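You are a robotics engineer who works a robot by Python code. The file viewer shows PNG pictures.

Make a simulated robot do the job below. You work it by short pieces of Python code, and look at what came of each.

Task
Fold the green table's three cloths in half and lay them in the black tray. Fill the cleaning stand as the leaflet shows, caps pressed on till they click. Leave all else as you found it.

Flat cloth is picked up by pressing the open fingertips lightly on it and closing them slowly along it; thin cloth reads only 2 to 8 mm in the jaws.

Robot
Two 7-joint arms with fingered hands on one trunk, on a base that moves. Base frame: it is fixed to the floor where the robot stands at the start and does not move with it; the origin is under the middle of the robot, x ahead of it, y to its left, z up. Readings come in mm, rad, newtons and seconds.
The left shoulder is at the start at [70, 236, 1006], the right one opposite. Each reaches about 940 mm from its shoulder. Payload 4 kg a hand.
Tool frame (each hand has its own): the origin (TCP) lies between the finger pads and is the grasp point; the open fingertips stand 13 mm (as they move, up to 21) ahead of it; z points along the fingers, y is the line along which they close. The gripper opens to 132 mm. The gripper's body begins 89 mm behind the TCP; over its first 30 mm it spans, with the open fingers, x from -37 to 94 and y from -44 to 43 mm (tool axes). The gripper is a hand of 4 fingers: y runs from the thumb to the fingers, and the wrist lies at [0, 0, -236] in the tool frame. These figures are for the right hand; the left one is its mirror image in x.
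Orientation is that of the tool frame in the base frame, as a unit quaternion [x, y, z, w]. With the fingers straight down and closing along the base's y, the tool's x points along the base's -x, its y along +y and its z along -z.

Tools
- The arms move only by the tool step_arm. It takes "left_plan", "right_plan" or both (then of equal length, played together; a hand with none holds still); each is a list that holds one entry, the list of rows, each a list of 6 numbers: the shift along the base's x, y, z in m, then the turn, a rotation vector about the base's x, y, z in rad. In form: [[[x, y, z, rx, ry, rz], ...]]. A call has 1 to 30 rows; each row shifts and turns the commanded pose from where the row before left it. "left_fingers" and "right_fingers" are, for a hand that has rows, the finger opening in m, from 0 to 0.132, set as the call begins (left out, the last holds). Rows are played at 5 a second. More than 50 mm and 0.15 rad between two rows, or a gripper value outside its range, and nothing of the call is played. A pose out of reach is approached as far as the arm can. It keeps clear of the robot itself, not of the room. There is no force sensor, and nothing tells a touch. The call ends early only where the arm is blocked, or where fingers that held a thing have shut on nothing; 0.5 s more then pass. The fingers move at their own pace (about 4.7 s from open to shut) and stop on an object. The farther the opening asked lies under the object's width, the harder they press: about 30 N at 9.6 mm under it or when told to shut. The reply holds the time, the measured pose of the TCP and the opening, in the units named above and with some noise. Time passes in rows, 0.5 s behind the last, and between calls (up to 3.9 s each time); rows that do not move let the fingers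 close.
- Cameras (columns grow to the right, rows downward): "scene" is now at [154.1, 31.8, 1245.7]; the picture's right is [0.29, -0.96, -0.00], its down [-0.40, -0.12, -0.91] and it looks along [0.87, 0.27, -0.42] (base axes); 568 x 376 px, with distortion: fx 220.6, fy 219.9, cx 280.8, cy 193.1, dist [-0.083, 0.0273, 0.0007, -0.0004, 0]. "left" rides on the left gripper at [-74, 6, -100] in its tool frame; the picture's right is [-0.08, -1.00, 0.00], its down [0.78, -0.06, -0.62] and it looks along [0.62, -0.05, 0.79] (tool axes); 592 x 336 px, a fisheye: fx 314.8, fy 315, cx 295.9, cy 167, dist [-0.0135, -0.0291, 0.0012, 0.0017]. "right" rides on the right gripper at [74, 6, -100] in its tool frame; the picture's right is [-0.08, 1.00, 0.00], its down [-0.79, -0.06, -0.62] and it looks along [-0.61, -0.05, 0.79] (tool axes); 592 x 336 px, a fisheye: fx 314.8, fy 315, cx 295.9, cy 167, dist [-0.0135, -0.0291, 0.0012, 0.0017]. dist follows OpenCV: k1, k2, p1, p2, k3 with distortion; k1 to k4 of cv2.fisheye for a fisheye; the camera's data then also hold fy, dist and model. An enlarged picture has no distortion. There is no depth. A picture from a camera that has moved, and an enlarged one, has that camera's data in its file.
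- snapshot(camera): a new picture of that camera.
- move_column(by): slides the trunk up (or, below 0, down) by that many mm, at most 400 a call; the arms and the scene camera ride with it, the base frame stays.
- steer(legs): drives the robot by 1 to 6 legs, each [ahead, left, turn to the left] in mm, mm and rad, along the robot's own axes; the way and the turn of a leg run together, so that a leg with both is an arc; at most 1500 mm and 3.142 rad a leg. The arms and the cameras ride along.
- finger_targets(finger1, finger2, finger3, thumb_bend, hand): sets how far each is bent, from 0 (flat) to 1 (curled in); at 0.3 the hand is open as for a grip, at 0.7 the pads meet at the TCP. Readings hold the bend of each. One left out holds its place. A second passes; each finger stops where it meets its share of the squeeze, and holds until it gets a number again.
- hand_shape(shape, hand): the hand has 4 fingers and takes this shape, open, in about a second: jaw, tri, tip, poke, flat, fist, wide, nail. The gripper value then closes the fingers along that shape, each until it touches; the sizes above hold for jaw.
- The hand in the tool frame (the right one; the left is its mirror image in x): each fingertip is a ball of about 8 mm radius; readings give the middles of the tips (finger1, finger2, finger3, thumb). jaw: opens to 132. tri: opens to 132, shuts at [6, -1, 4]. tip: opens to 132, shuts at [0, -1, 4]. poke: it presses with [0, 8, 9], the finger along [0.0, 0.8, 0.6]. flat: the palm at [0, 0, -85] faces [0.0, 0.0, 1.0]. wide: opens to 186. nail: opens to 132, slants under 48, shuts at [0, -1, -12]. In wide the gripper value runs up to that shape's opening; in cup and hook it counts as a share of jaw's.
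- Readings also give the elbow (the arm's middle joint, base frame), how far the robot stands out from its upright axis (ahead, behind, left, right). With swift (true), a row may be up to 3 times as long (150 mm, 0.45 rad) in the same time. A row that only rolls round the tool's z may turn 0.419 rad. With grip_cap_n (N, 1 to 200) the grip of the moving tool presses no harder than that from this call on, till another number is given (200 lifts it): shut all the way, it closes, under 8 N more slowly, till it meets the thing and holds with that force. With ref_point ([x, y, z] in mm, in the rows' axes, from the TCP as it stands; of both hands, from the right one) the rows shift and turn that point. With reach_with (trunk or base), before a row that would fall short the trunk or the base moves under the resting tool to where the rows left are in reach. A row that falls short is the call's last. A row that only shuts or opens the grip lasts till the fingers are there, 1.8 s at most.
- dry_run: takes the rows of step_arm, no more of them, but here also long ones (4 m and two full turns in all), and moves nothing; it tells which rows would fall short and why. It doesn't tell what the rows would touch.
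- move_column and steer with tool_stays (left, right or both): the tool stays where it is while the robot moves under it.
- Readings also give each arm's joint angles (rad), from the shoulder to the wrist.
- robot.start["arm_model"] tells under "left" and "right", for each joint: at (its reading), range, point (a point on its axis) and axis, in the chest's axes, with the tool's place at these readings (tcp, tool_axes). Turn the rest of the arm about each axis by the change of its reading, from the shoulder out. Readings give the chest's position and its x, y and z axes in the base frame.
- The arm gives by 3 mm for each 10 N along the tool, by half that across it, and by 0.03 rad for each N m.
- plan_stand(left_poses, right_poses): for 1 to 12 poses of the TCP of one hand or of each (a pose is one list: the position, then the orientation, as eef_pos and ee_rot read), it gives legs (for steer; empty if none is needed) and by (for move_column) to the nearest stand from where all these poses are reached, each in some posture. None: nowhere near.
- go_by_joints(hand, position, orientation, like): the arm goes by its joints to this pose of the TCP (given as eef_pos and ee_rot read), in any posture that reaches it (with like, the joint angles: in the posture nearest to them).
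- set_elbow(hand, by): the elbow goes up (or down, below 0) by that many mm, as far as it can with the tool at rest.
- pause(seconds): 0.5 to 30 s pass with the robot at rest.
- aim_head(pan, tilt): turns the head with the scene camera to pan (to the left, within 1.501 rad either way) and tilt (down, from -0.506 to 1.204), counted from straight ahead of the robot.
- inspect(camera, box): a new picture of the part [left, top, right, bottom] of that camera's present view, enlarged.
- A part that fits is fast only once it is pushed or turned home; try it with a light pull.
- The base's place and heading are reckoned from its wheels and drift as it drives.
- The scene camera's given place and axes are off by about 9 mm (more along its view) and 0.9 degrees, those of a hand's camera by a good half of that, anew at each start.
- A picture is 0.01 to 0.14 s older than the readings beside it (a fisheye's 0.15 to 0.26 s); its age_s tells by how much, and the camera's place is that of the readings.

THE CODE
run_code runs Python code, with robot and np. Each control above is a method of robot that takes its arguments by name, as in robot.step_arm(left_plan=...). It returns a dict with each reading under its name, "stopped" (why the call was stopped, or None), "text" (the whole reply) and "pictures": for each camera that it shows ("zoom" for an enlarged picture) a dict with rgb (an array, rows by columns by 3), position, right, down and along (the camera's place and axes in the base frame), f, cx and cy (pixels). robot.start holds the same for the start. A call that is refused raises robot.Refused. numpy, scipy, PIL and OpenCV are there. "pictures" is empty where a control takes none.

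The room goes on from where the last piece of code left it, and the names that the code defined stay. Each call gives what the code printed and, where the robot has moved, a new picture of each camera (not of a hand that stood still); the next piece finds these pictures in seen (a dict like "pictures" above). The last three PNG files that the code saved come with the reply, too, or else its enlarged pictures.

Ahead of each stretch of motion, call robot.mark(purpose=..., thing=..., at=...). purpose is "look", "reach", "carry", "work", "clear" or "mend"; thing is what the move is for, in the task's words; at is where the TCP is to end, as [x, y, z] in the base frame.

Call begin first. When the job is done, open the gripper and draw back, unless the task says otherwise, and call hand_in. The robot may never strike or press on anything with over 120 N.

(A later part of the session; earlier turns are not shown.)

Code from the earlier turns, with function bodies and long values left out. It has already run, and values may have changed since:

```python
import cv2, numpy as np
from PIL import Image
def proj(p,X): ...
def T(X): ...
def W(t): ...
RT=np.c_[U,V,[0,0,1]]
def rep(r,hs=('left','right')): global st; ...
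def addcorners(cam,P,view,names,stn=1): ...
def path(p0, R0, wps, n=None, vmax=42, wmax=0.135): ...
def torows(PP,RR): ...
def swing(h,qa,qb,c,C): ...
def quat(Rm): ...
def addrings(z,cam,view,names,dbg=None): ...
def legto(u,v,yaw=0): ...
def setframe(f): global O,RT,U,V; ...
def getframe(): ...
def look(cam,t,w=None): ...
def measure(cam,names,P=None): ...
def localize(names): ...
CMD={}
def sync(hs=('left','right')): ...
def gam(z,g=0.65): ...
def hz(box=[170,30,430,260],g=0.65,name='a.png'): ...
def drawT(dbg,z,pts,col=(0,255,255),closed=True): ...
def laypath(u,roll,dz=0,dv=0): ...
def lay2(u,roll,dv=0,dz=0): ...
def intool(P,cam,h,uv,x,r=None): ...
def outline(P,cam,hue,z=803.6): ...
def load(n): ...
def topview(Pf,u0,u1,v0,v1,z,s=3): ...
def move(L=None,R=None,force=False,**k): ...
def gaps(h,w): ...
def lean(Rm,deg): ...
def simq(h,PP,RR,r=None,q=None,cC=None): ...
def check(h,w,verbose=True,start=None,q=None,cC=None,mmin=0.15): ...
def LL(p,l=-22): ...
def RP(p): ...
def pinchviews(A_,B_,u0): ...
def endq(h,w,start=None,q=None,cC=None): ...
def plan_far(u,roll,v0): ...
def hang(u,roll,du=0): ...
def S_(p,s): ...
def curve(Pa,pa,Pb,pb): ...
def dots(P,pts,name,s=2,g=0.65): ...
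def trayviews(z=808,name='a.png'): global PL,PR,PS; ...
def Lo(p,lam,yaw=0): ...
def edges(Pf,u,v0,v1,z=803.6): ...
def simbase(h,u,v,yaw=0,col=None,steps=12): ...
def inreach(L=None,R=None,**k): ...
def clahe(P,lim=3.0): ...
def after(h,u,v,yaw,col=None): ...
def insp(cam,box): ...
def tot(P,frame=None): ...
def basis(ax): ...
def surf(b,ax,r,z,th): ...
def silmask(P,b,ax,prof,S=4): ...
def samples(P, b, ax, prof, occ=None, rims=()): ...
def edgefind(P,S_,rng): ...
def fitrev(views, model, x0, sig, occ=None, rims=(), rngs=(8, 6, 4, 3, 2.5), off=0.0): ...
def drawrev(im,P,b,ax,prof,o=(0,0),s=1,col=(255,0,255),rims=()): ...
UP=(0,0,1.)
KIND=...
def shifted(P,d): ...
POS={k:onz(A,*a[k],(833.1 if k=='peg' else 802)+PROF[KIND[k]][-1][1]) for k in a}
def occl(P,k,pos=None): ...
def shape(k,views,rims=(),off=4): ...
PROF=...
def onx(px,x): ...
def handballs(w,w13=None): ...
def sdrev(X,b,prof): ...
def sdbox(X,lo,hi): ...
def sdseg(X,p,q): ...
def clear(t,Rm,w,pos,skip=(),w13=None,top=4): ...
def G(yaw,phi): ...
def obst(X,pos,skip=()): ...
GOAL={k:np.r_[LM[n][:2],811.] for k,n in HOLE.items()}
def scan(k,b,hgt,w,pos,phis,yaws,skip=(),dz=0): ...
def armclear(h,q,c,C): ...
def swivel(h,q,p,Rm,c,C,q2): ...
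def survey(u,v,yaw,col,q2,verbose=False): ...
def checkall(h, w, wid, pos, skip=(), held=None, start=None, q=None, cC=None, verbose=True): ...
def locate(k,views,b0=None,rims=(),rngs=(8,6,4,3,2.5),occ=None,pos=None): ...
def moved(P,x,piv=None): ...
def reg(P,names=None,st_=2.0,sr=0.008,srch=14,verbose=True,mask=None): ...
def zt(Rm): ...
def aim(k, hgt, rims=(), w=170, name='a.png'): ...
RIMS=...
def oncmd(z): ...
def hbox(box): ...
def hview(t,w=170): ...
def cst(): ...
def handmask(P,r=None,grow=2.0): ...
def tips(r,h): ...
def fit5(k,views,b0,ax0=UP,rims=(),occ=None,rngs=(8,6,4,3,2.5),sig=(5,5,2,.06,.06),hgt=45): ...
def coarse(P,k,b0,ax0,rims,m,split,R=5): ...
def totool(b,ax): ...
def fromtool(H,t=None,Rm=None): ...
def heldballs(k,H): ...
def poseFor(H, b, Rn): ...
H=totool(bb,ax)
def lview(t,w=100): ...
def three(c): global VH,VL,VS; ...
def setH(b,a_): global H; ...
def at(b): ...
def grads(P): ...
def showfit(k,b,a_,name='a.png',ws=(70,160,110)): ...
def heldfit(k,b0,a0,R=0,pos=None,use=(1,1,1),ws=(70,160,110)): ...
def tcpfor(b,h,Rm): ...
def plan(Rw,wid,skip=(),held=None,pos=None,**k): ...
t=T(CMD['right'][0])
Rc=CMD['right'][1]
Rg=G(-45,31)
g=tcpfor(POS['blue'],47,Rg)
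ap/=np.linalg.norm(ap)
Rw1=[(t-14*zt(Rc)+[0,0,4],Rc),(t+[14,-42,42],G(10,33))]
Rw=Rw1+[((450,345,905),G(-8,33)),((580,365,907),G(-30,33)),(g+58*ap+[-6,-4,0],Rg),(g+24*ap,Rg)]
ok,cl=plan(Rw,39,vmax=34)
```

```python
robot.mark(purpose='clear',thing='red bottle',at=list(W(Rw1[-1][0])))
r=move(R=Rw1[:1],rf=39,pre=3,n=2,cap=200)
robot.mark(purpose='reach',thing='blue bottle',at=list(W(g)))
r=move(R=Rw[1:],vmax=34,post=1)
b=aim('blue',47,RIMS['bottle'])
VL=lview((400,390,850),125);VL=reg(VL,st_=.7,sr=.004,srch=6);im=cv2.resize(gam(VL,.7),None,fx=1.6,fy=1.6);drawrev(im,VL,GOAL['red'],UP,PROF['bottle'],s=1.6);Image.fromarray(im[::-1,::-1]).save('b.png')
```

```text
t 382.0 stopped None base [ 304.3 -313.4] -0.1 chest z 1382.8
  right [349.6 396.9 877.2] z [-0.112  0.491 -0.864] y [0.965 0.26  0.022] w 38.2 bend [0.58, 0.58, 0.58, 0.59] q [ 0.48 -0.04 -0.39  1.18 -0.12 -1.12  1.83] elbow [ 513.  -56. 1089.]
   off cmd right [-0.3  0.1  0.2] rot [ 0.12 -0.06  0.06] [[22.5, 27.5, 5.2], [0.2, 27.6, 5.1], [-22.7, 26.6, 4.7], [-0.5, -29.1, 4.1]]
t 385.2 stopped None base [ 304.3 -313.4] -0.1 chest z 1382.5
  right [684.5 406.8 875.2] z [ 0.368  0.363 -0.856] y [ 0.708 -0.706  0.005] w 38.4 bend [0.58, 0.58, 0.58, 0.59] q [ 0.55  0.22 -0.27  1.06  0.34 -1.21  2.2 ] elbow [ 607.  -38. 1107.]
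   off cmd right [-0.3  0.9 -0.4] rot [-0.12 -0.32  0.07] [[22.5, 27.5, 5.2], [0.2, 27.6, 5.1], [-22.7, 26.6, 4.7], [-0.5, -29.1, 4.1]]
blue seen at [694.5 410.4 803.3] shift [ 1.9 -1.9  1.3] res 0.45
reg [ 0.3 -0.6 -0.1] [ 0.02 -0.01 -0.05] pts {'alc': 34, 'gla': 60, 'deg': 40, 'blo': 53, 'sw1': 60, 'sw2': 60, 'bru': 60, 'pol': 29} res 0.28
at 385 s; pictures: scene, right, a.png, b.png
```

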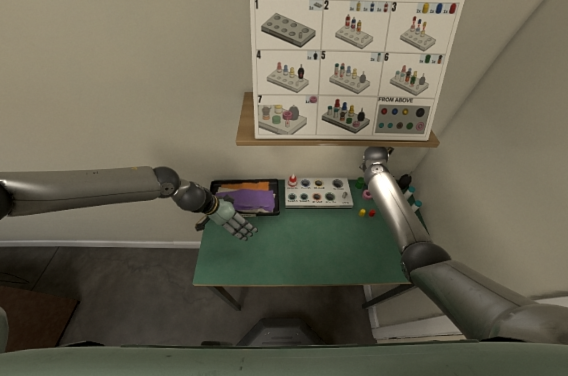

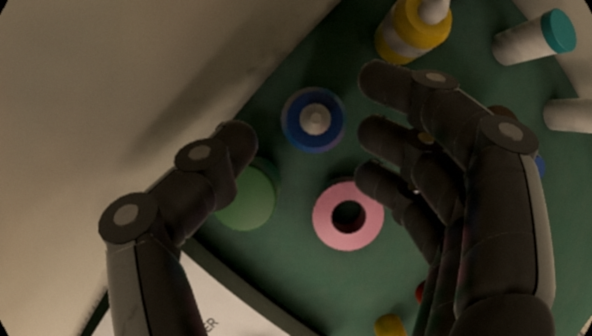

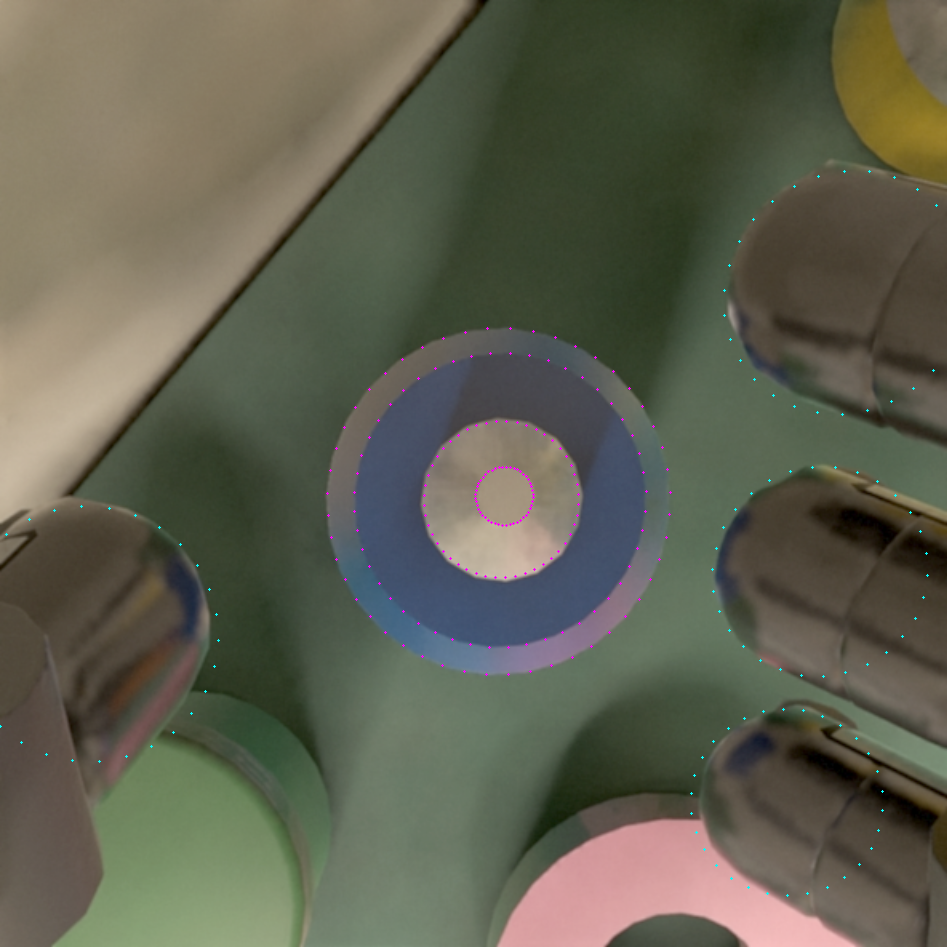

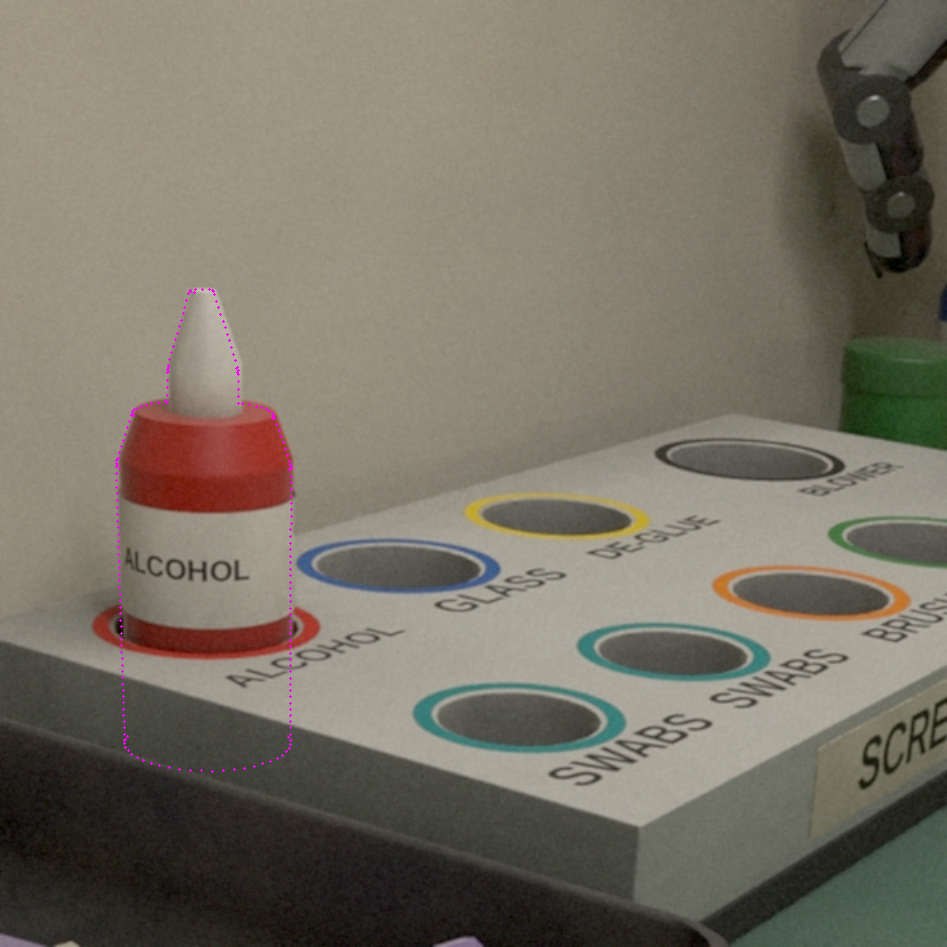

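```python
def toolerr(b,hgt):
    # where the grip point of the thing lies, in tool axes, from the wanted pinch centre
    p,Rm=CMD['right'];d=tcpfor(b,hgt,Rm)-T(p);print('needed shift',d.round(2),'along closing line %.2f'%(d@(RT.T@Rm)[:,1]));return d
g=tcpfor(np.r_[b[:2],802.8],47,Rg)
r=move(R=[(g+10*ap,Rg),(g,Rg)],n=4,post=1)
b=aim('blue',47,RIMS['bottle']);d=toolerr(b,47)
```

```text
t 386.2 stopped None base [ 304.3 -313.4] -0.1 chest z 1382.5
  right [691.6 410.1 853.2] z [ 0.367  0.362 -0.857] y [ 0.708 -0.706  0.005] w 38.4 bend [0.58, 0.58, 0.58, 0.59] q [ 0.56  0.2  -0.25  0.96  0.32 -1.13  2.2 ] elbow [ 601.  -33. 1110.]
   off cmd right [-0.5  0.6 -0.5] rot [-0.17 -0.22  0.08] [[22.5, 27.5, 5.2], [0.2, 27.6, 5.1], [-22.7, 26.6, 4.7], [-0.5, -29.1, 4.1]]
blue seen at [695.6 412.1 801.6] shift [ 3.  -0.2 -0.4] res 0.44
needed shift [ 1.12  1.71 -1.22] along closing line -0.42
at 386 s; pictures: scene, right, a.png
```

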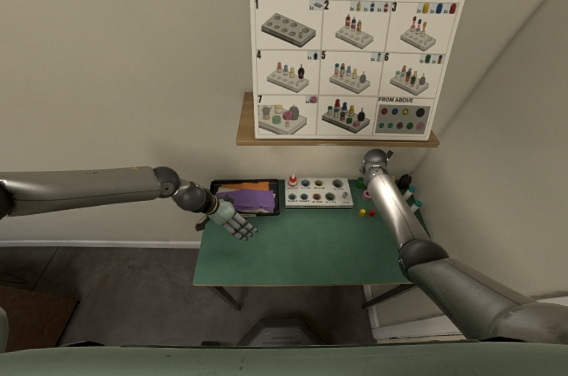

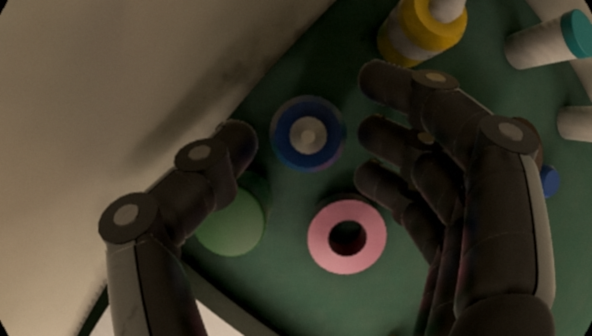

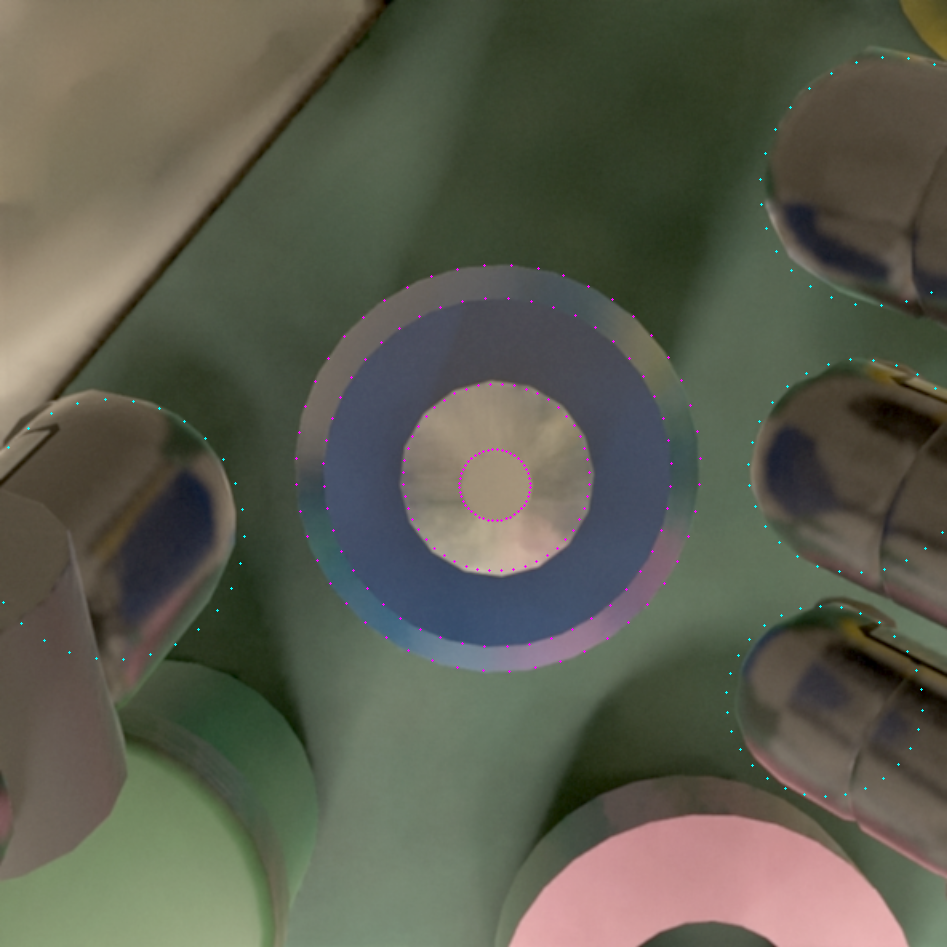

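```python
r=move(R=[(T(CMD['right'][0])+[1.1,1.5,-0.5],Rg)],n=1,post=3,rf=22,cap=25)
def inhand(k,b0,a0=UP,R=3,name='a.png'):
    kd=KIND[k];pr=PROF[kd];hg=pr[-1][1];P=hview(np.array(b0)+[0,0,hg*.6]);a0=np.array(a0,float)
    m=handmask(P,grow=-1)&(1-silmask(P,b0,a0,[(max(r_-3,.5),z_) for r_,z_ in pr]))
    b3,a3=coarse(P,k,np.array(b0,float),a0,RIMS[kd],m,99,R=R)
    bb,ax,e=fit5(k,[P],b3,a3,rims=RIMS[kd],occ=[m],rngs=(14,9,6,4,3),sig=(5,5,1,.06,.06),hgt=hg*.7);print(k,'in hand',bb.round(1),'tilt',np.degrees(ax[:2]).round(1),round(e,2))
    im=cv2.resize(gam(P,.6),None,fx=1.3,fy=1.3);drawrev(im,P,bb,ax,pr,s=1.3,rims=RIMS[kd]);Image.fromarray(im).save(name);return bb,ax
bb,ax=inhand('blue',np.r_[b[:2],802.])
```

```text
t 387.5 stopped None base [ 304.3 -313.4] -0.1 chest z 1382.5
  right [692.9 411.4 852.2] z [ 0.367  0.362 -0.857] y [ 0.708 -0.706  0.005] w 24.6 bend [0.66, 0.6, 0.65, 0.64] q [ 0.57  0.2  -0.24  0.95  0.31 -1.12  2.2 ] elbow [ 601.  -31. 1111.]
   off cmd right [-0.3  0.4 -1. ] rot [-0.17 -0.22  0.08] [[23.4, 15.1, 3.5], [0.7, 25.7, 5.7], [-23.7, 16.1, 4.3], [0.6, -18.1, 2.1]]
blue in hand [695.4 410.6 801.7] tilt [-0.3  0.1] 0.14
at 387 s; pictures: scene, right, a.png
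```

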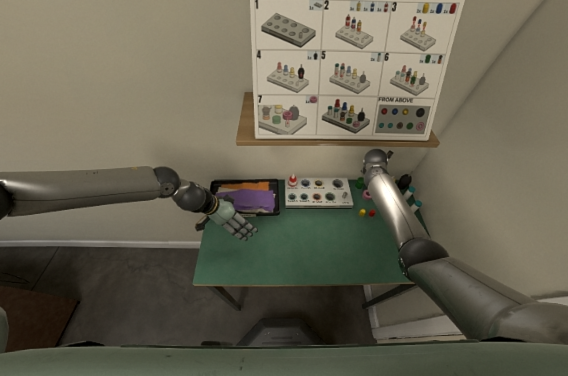

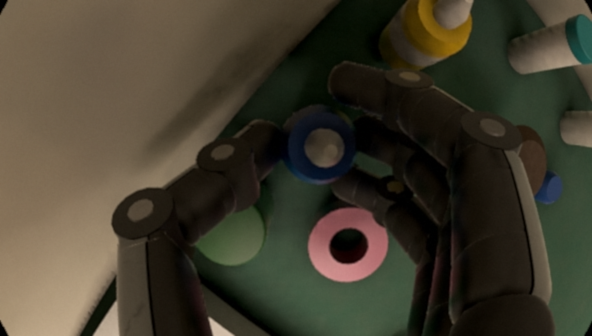

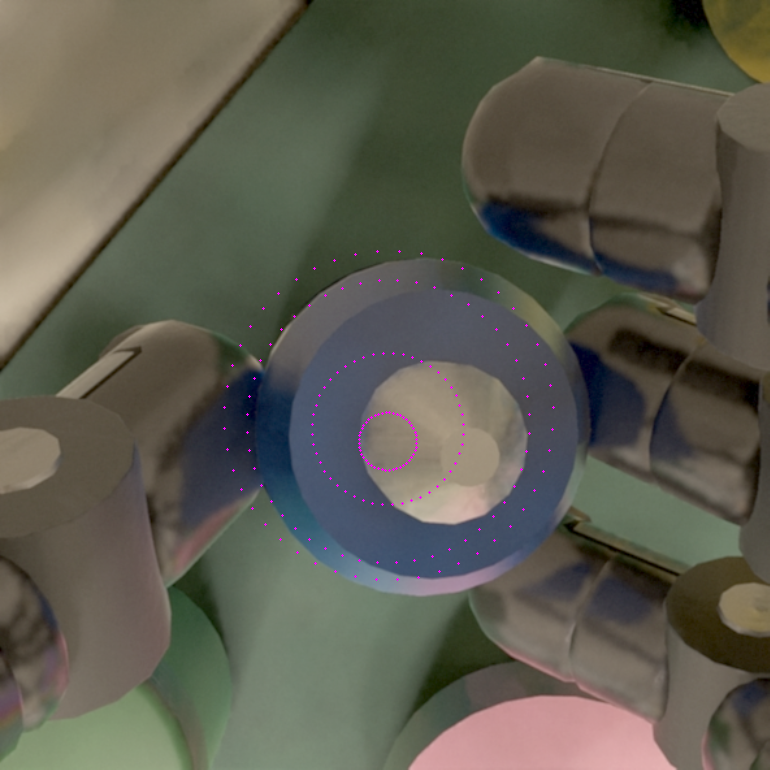

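```python
def search4(P,k,b0,a0,m,R=5,TM=9,hg=None):
    kd=KIND[k];pr=PROF[kd];prn=np.array(pr,float);S_=samples(P,b0,a0,pr,m,RIMS[kd]);i=S_[:,0].astype(int);rz=prn[i]+S_[:,1:2]*(prn[i+1]-prn[i]);X=surf(b0,a0,rz[:,0],rz[:,1],S_[:,2]);zm=rz[:,1].mean();dz=rz[:,1]-zm
    gx,gy=grads(P);q0=proj(P,X);Ju=proj(P,X+[1,0,0])-q0;Jv=proj(P,X+[0,1,0])-q0;best=(-1,);lim=np.array(gx.shape[1::-1])-1;c=np.zeros(4)
    gx=cv2.GaussianBlur(gx,(0,0),1.2);gy=cv2.GaussianBlur(gy,(0,0),1.2)
    for Rr,st1,Tm,st2 in ((R,.3,TM,1.5),(.4,.1,2,.4)):
        D=np.stack(np.meshgrid(np.arange(-Rr,Rr+.01,st1),np.arange(-Rr,Rr+.01,st1)),-1).reshape(-1,2)+c[:2];c0=c.copy()
        for tu in np.radians(np.arange(-Tm,Tm+.01,st2))+c0[2]:
            for tv in np.radians(np.arange(-Tm,Tm+.01,st2))+c0[3]:
                q=q0+(D[:,0:1]+tu*dz)[...,None]*Ju+(D[:,1:2]+tv*dz)[...,None]*Jv;q=np.clip(q.round().astype(int),0,lim)
                sc=np.minimum(np.linalg.norm(gx[q[...,1],q[...,0]]*S_[:,3:4]+gy[q[...,1],q[...,0]]*S_[:,4:5],axis=-1),.008).mean(1)-2e-3*(tu*tu+tv*tv);j=sc.argmax()
                if sc[j]>best[0]: best=(sc[j],);c=np.r_[D[j],tu,tv]
    sl=np.r_[c[2:],0];a_=a0+sl;return b0+np.r_[c[:2],0]-sl*zm,a_/np.linalg.norm(a_)
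def inhand(k,b0,a0=UP,R=5,name='a.png',TM=9):
    kd=KIND[k];pr=PROF[kd];hg=pr[-1][1];b0=np.array(b0,float);P=hview(b0+[0,0,hg*.6]);a0=np.array(a0,float)
    m=handmask(P,grow=-1)&(1-silmask(P,b0,a0,[(max(r_-2,.5),z_) for r_,z_ in pr]))
    b3,a3=search4(P,k,b0,a0,m,R,TM);m=handmask(P,grow=-1)&(1-silmask(P,b3,a3,[(max(r_-1,.5),z_) for r_,z_ in pr]))
    bb,ax,e=fit5(k,[P],b3,a3,rims=RIMS[kd],occ=[m],rngs=(5,4,3),sig=(5,5,1,.03,.03),hgt=hg*.7);print(k,'in hand',bb.round(1),'tilt',np.degrees(ax[:2]).round(1),round(e,2))
    im=cv2.resize(gam(P,.6),None,fx=1.3,fy=1.3);drawrev(im,P,bb,ax,pr,s=1.3,rims=RIMS[kd]);Image.fromarray(im).save(name);return bb,ax
bb,ax=inhand('blue',np.r_[b[:2],802.])
```

```text
blue in hand [694.  411.  804.6] tilt [ 2.8 -3.6] 0.26
at 387 s; pictures: a.png
```

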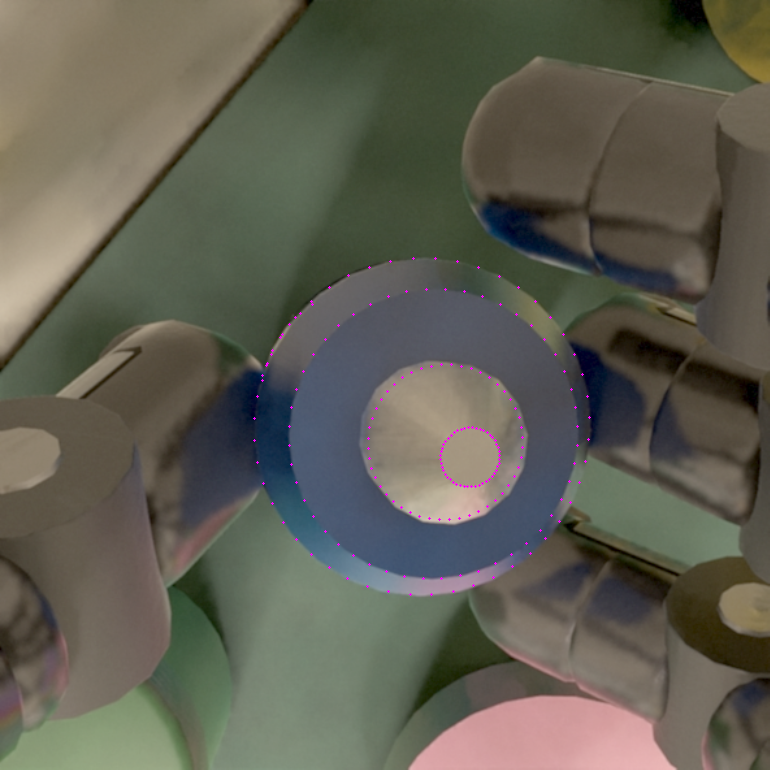

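```python
def without(k): return {o:v for o,v in POS.items() if o!=k}
ax=ax*[.7,.7,1];ax/=np.linalg.norm(ax);setH(np.r_[bb[:2],802.5],ax);t0=T(CMD['right'][0]);pos=without('blue')
t1,R1=poseFor(H,GOAL['blue']+[0,0,22+6],G(25,31))
Rw=[(t0+[0,-2,24],Rg),(t0+[-18,-12,54],G(-40,32)),((560,388,908),G(-12,32)),(t1+[26,-8,16],poseFor(H,t1,G(21,31))[1]),(t1,R1)]
ok,cl=plan(Rw,24,skip=('table',),held=heldballs('blue',H),pos=pos,vmax=32)
if ok and cl>3:
    robot.mark(purpose='carry',thing='blue bottle',at=list(W(t1-[0,0,28])))
    r=move(R=Rw,vmax=32,post=1)
    three(GOAL['blue']+[0,0,45]);b0,a0=inhand('blue',*fromtool(H),name='b.png');b,a_=heldfit('blue',b0+VH['_x'][:3],a0,R=4,pos=pos)
```

```text
right OK shelf gap 81, wall gap 251, err 0.0, margin 0.38 (j2) end [ 0.47 -0.02 -0.18  1.21 -0.33 -1.12  1.65] marg 0.38 elbow [ 526.  -55. 1087.] j5 [ 478.  223. 1086.]
  clear [(5.9, 'stand', 'held', [398, 405, 890]), (10.9, 'pol', 'th', [693, 411, 853]), (11.3, 'back', 'th', [693, 411, 853]), (16.2, 'red', 'th', [398, 405, 890]), (16.6, 'tape', 'f3', [693, 411, 853])]
every row is in reach
t 390.6 stopped None base [ 304.3 -313.4] -0.1 chest z 1382.2
  right [397.4 405.3 889.8] z [-0.171  0.483 -0.858] y [0.904 0.424 0.058] w 22.3 bend [0.65, 0.61, 0.65, 0.64] q [ 0.47 -0.02 -0.19  1.23 -0.34 -1.13  1.66] elbow [ 528.  -58. 1086.]
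   off cmd right [-1.1  0.5  0.2] rot [ 0.16 -0.13  0.14] [[22.7, 17.0, 4.7], [-0.1, 23.4, 6.4], [-22.7, 17.2, 4.5], [-0.2, -20.5, 4.4]]
reg [-1.5 -0.7  0.7] [ 0.01 -0.04  0.01] pts {'alc': 27, 'gla': 24, 'deg': 14, 'blo': 10, 'sw1': 60, 'sw2': 60, 'bru': 60, 'pol': 60} res 0.25
reg [ 0.1 -0.4 -0.2] [ 0.01 -0.02 -0.04] pts {'alc': 35, 'gla': 34, 'deg': 29, 'blo': 45, 'sw1': 60, 'sw2': 60, 'bru': 58, 'pol': 36} res 0.30
reg [-1.9  0.   1. ] [0.13 0.33 0.21] pts {'alc': 5, 'gla': 0, 'deg': 0, 'blo': 0, 'sw1': 0, 'sw2': 50, 'bru': 60, 'pol': 24} res 0.26
blue in hand [401.4 407.6 839.8] tilt [-1.4 -1.6] 0.23
blue base [398.5 408.4 840.6] tilt [-1.  -1.9] off goal [-3.   1.9 29.6] [28, 109, 157]
at 391 s; pictures: scene, right, b.png, a.png
```

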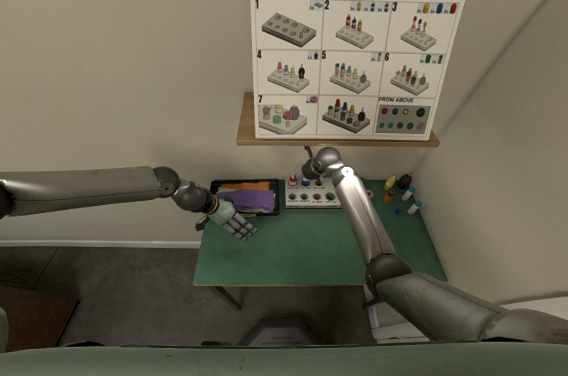

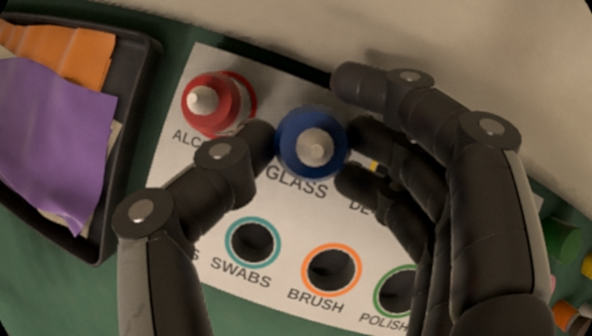

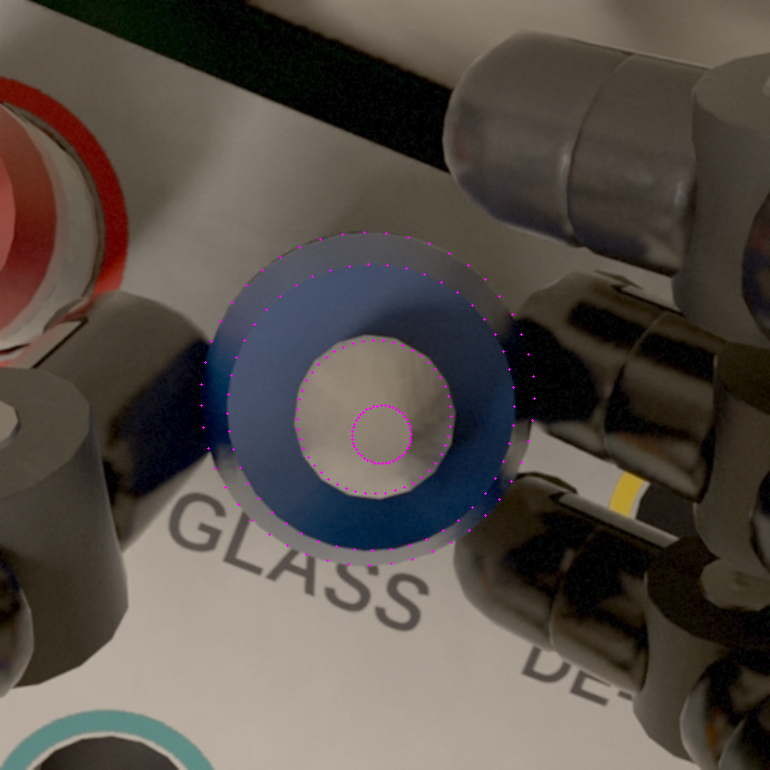

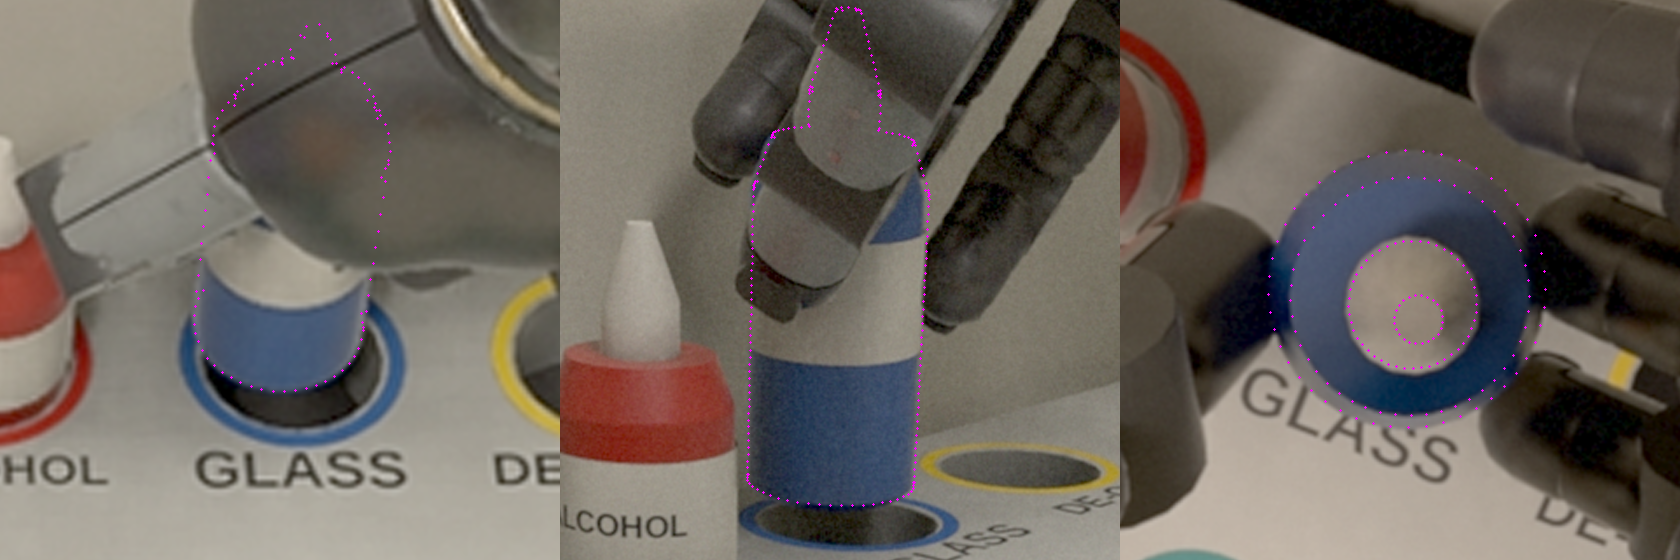

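```python
setH(b,a_)
r=move(R=[at(GOAL['blue']+[0,0,25.5])],n=2,post=1)
three(GOAL['blue']+[0,0,45]);b,a_=heldfit('blue',*fromtool(H),pos=pos)
```

```text
t 391.7 stopped None base [ 304.3 -313.4] -0.1 chest z 1382.2
  right [401.8 404.8 885.4] z [-0.19   0.455 -0.87 ] y [0.904 0.427 0.026] w 22.7 bend [0.64, 0.61, 0.64, 0.64] q [ 0.48 -0.03 -0.13  1.2  -0.38 -1.14  1.66] elbow [ 524.  -53. 1089.]
   off cmd right [-0.5  0.3 -0.2] rot [0.12 0.01 0.23] [[22.9, 17.1, 5.1], [-0.1, 23.4, 6.4], [-23.2, 17.8, 4.8], [0.2, -21.2, 4.1]]
reg [-1.6 -0.6  0.7] [ 0.01 -0.05 -0.01] pts {'alc': 32, 'gla': 25, 'deg': 15, 'blo': 22, 'sw1': 60, 'sw2': 60, 'bru': 60, 'pol': 60} res 0.26
reg [ 0.2 -0.5 -0.1] [ 0.02 -0.02 -0.05] pts {'alc': 35, 'gla': 31, 'deg': 22, 'blo': 44, 'sw1': 60, 'sw2': 60, 'bru': 58, 'pol': 37} res 0.34
reg [-0.7 -0.1  0.6] [0.03 0.4  0.15] pts {'alc': 9, 'gla': 0, 'deg': 0, 'blo': 0, 'sw1': 0, 'sw2': 44, 'bru': 60, 'pol': 25} res 0.27
blue base [401.8 406.4 836.1] tilt [ 0.2 -0.6] off goal [ 0.4 -0.1 25.1] [33, 109, 161]
at 392 s; pictures: scene, right, a.png
```

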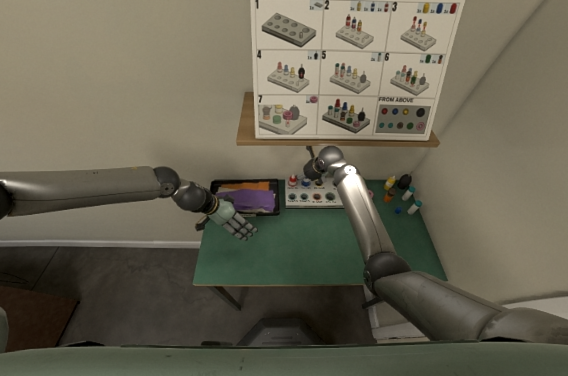

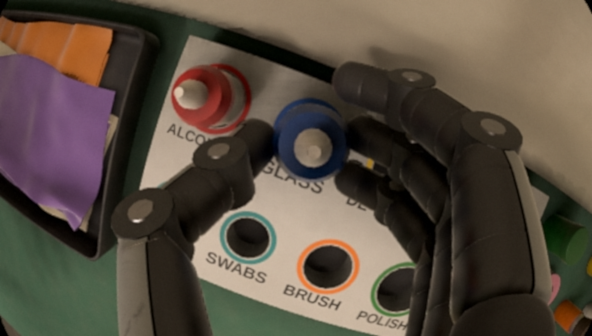

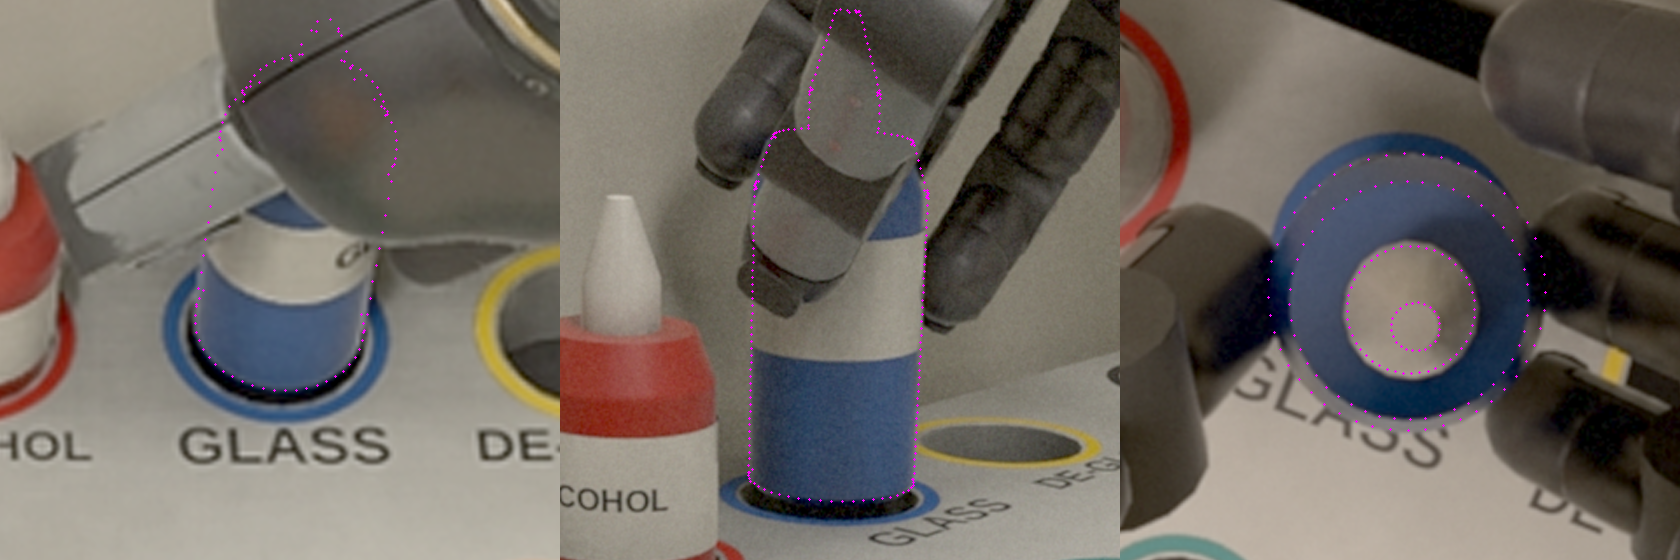

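```python
t=T(CMD['right'][0])
r=move(R=[(t+[-0.4,0.1,-7],None),(t+[-0.4,0.2,-24.8],None)],n=6,post=1)
three(GOAL['blue']+[0,0,45]);showfit('blue',GOAL['blue'],np.array(UP))
POS['blue']=GOAL['blue'].copy()
def tcpfor(b,h,Rm): return np.array([b[0],b[1],b[2]+h])-(RT.T@Rm)@[0,1.8,4.5]
scan('yel',POS['yel'],47,40,POS,(28,31,34),range(-45,-9,5))
```

```text
t 393.6 stopped None base [ 304.3 -313.4] -0.1 chest z 1382.2
  right [401.4 405.5 861. ] z [-0.188  0.454 -0.871] y [0.905 0.425 0.027] w 22.7 bend [0.64, 0.61, 0.64, 0.63] q [ 0.48 -0.02 -0.16  1.12 -0.35 -1.07  1.64] elbow [ 526.  -53. 1090.]
   off cmd right [-0.5  0.8  0.2] rot [ 0.04 -0.07  0.12] [[22.9, 17.1, 5.1], [-0.1, 23.4, 6.4], [-23.2, 17.8, 4.8], [0.2, -21.2, 4.1]]
reg [-0.8  0.4  0.7] [-0.05 -0.01  0.02] pts {'alc': 24, 'gla': 0, 'deg': 0, 'blo': 1, 'sw1': 60, 'sw2': 60, 'bru': 60, 'pol': 60} res 0.22
reg [ 0.3 -0.4 -0.1] [ 0.01 -0.03 -0.06] pts {'alc': 35, 'gla': 7, 'deg': 16, 'blo': 52, 'sw1': 60, 'sw2': 60, 'bru': 58, 'pol': 36} res 0.31
reg [-1.1 -0.2  1.5] [0.28 0.43 0.13] pts {'alc': 7, 'gla': 2, 'deg': 0, 'blo': 0, 'sw1': 0, 'sw2': 48, 'bru': 60, 'pol': 22} res 0.30
   phi 28 -45:-2bru/f3 -40:2bru/f3 -35:5blo/f1 -30:5blo/f1 -25:5blo/f1 -20:6blo/f1 -15:7blo/f1 -10:5sw2/f3
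   phi 31 -45:-4bru/f3 -40:1bru/f3 -35:5bru/f3 -30:6blo/f1 -25:6blo/f1 -20:7blo/f1 -15:8blo/f1 -10:4sw2/f3
   phi 34 -45:-5bru/f3 -40:-1bru/f3 -35:4bru/f3 -30:6blo/f1 -25:6blo/f1 -20:7blo/f1 -15:7sw2/f3 -10:3sw2/f3
at 394 s; pictures: scene, right, a.png
```

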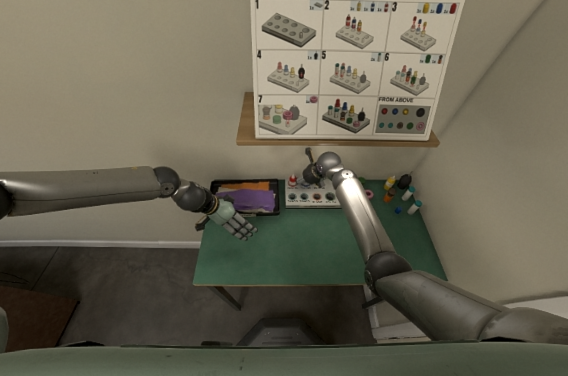

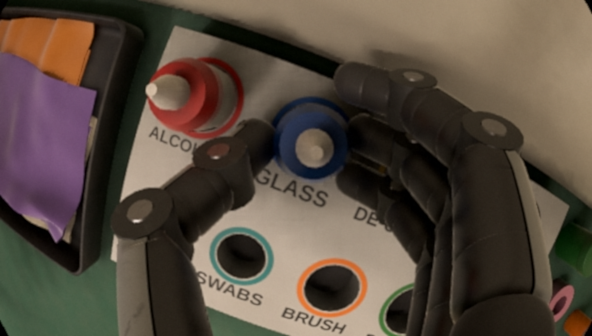

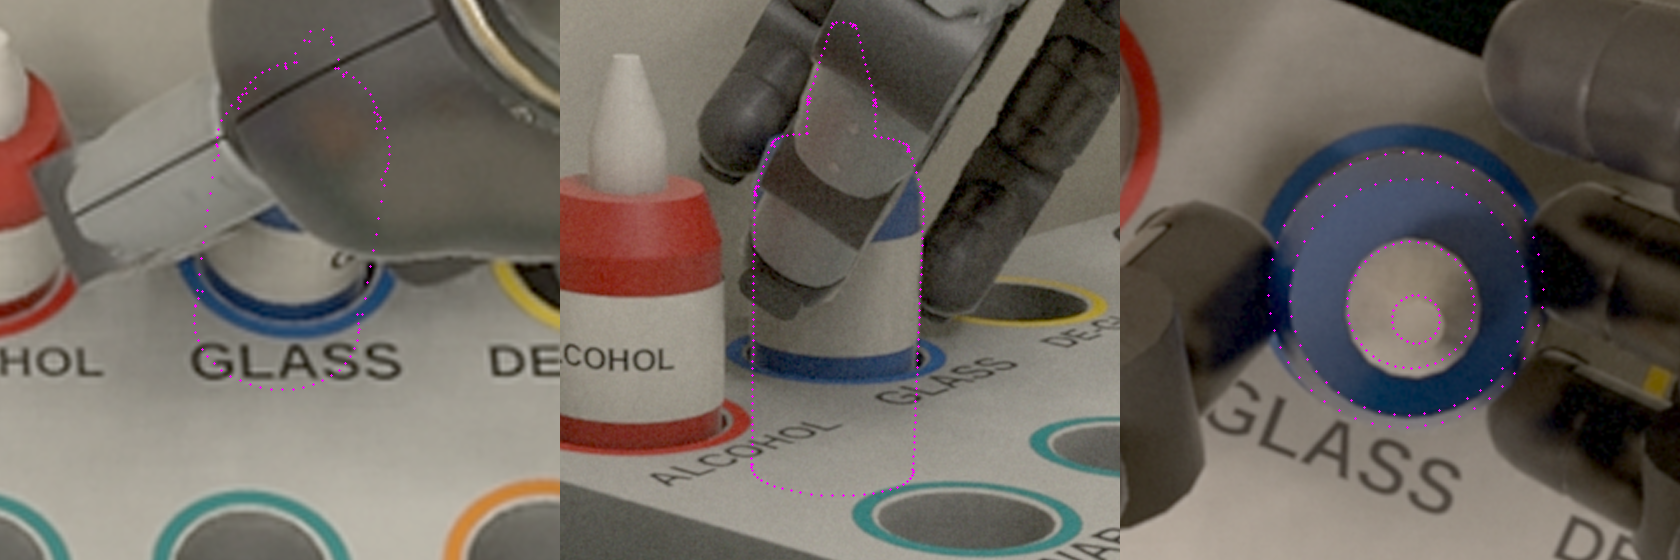

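```python
def release(k,name,rf,back=14,up=4,pre=3):
    t=T(CMD['right'][0]);Rc=CMD['right'][1];e=t-back*zt(Rc)+[0,0,up];robot.mark(purpose='clear',thing=name,at=list(W(e)));return move(R=[(e,Rc)],rf=rf,pre=pre,n=2,cap=200)
t=T(CMD['right'][0]);Rc=CMD['right'][1];Rg=G(-18,31);g=tcpfor(POS['yel'],47,Rg);ap=-zt(Rg)*.5+np.array([0,0,.5]);ap/=np.linalg.norm(ap)
Rw=[(t-14*zt(Rc)+[0,0,4],Rc),(t+[18,-36,42],G(20,32)),((530,362,908),G(5,33)),((660,372,909),G(-12,33)),(g+54*ap+[-8,-2,0],Rg),(g+22*ap,Rg)]
ok,cl=plan(Rw,39,skip=('blue',),vmax=36);checkall('right',Rw[1:],39,{'blue':POS['blue']},start=(W(Rw[0][0]),Rc))
if ok and cl>3:
    release('blue','blue bottle',39)
    robot.mark(purpose='reach',thing='yellow bottle',at=list(W(g)))
    r=move(R=Rw[1:],vmax=36,post=1)
    b=aim('yel',47,RIMS['bottle'])
```

```text
right OK shelf gap 81, wall gap 144, err 0.0, margin 0.37 (j2) end [ 0.47  0.24  0.22  1.1  -0.19 -1.06  1.81] marg 0.65 elbow [ 630.  -62. 1097.] j5 [ 716.  205. 1076.]
  clear [(4.7, 'stand', 'f3', [402, 405, 861]), (6.7, 'red', 'th', [402, 405, 861]), (8.4, 'back', 'f1', [402, 405, 861]), (8.5, 'yel', 'f2', [763, 399, 874]), (17.7, 'blo', 'f1', [763, 399, 874])]
every row is in reach
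  clear [(7.7, 'blue', 'f2', [405, 398, 877]), (14.7, 'back', 'f1', [405, 398, 877]), (20.9, 'stand', 'f3', [405, 398, 877]), (24.8, 'shelf', 'wrist', [722, 382, 908]), (46.5, 'bracket', 'wrist', [712, 380, 908])]
t 396.1 stopped None base [ 304.3 -313.4] -0.1 chest z 1382.2
  right [404.  398.1 876.3] z [-0.188  0.454 -0.871] y [0.905 0.425 0.027] w 38.2 bend [0.58, 0.58, 0.58, 0.59] q [ 0.46 -0.03 -0.14  1.2  -0.37 -1.13  1.65] elbow [ 525.  -60. 1085.]
   off cmd right [-0.6 -0.2 -0.7] rot [ 0.04 -0.07  0.12] [[23.2, 27.6, 6.0], [-0.1, 27.5, 5.6], [-22.8, 26.8, 4.4], [0.6, -28.7, 3.7]]
t 399.9 stopped None base [ 304.3 -313.4] -0.1 chest z 1382.8
  right [761.1 399.3 873.9] z [ 0.157  0.492 -0.856] y [ 0.951 -0.309 -0.002] w 38.2 bend [0.58, 0.58, 0.58, 0.59] q [ 0.46  0.25  0.22  1.12 -0.2  -1.06  1.82] elbow [ 631.  -67. 1096.]
   off cmd right [-1.5  0.4 -0.2] rot [0.12 0.1  0.01] [[23.2, 27.6, 6.0], [-0.1, 27.5, 5.6], [-22.8, 26.8, 4.4], [0.6, -28.7, 3.7]]
yel seen at [769.1 405.2 802.6] shift [ 2.3 -1.   0.6] res 0.44
at 400 s; pictures: scene, right, a.png
```

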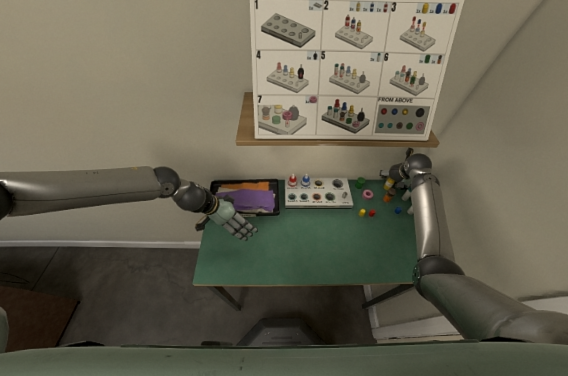

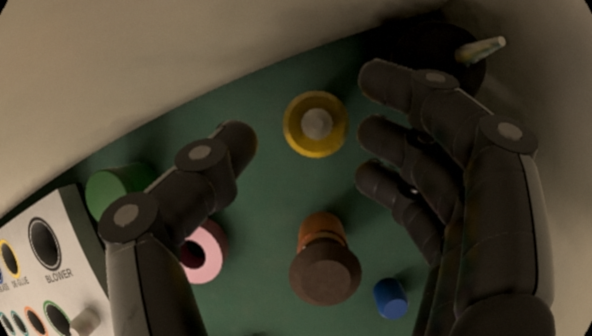

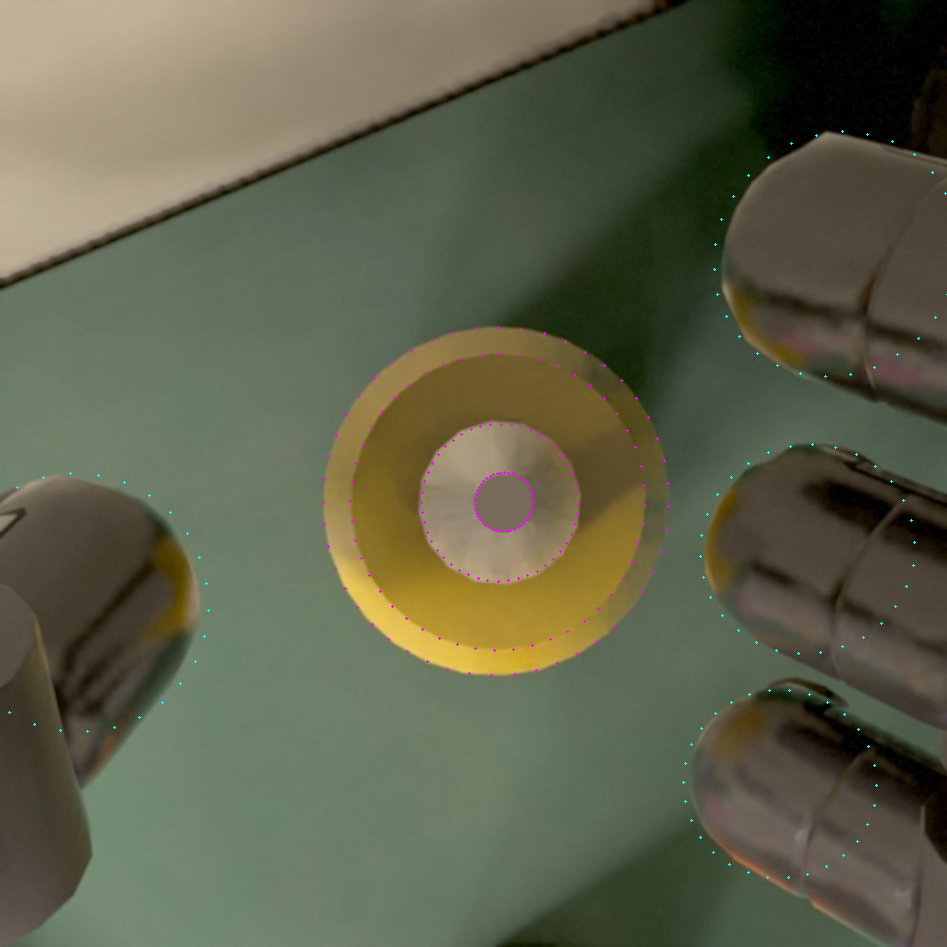

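```python
g=tcpfor(np.r_[b[:2],802.3],47,Rg)+[0.3,0.6,0]
r=move(R=[(g+10*ap,Rg),(g,Rg)],n=4,post=1)
b=aim('yel',47,RIMS['bottle'],name='b.png');d=toolerr(b,47)
if np.linalg.norm(d[:2])<2.5:
    r=move(R=[(T(CMD['right'][0])+[d[0],d[1],0],Rg)],n=1,post=3,rf=23,cap=22)
    bb,ax=inhand('yel',np.r_[b[:2],802.])
```

```text
t 401.0 stopped None base [ 304.3 -313.4] -0.1 chest z 1382.8
  right [765.9 404.9 852.8] z [ 0.159  0.49  -0.857] y [ 0.951 -0.309 -0.001] w 38.2 bend [0.58, 0.58, 0.58, 0.59] q [ 0.48  0.26  0.2   1.01 -0.18 -0.98  1.8 ] elbow [ 632.  -58. 1101.]
   off cmd right [-1.1  0.8 -0.4] rot [ 0.04  0.03 -0.01] [[23.2, 27.6, 6.0], [-0.1, 27.5, 5.6], [-22.8, 26.8, 4.4], [0.6, -28.7, 3.7]]
yel seen at [770.7 405.  800.9] shift [ 3.9 -1.2 -1.1] res 0.45
needed shift [ 1.34 -0.77 -1.42] along closing line 1.52
t 402.3 stopped None base [ 304.3 -313.4] -0.1 chest z 1382.9
  right [767.  404.  853.1] z [ 0.157  0.492 -0.856] y [ 0.951 -0.309 -0.002] w 23.9 bend [0.67, 0.6, 0.66, 0.64] q [ 0.48  0.26  0.2   1.01 -0.19 -0.98  1.8 ] elbow [ 634.  -59. 1101.]
   off cmd right [-1.3  0.6 -0.1] rot [0.12 0.1  0.01] [[23.0, 14.2, 2.5], [-0.4, 25.1, 6.7], [-23.3, 16.4, 2.9], [-0.1, -18.1, 2.4]]
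yel in hand [770.  404.7 803.5] tilt [ 2.9 -1.2] 0.25
at 402 s; pictures: scene, right, b.png, a.png
```

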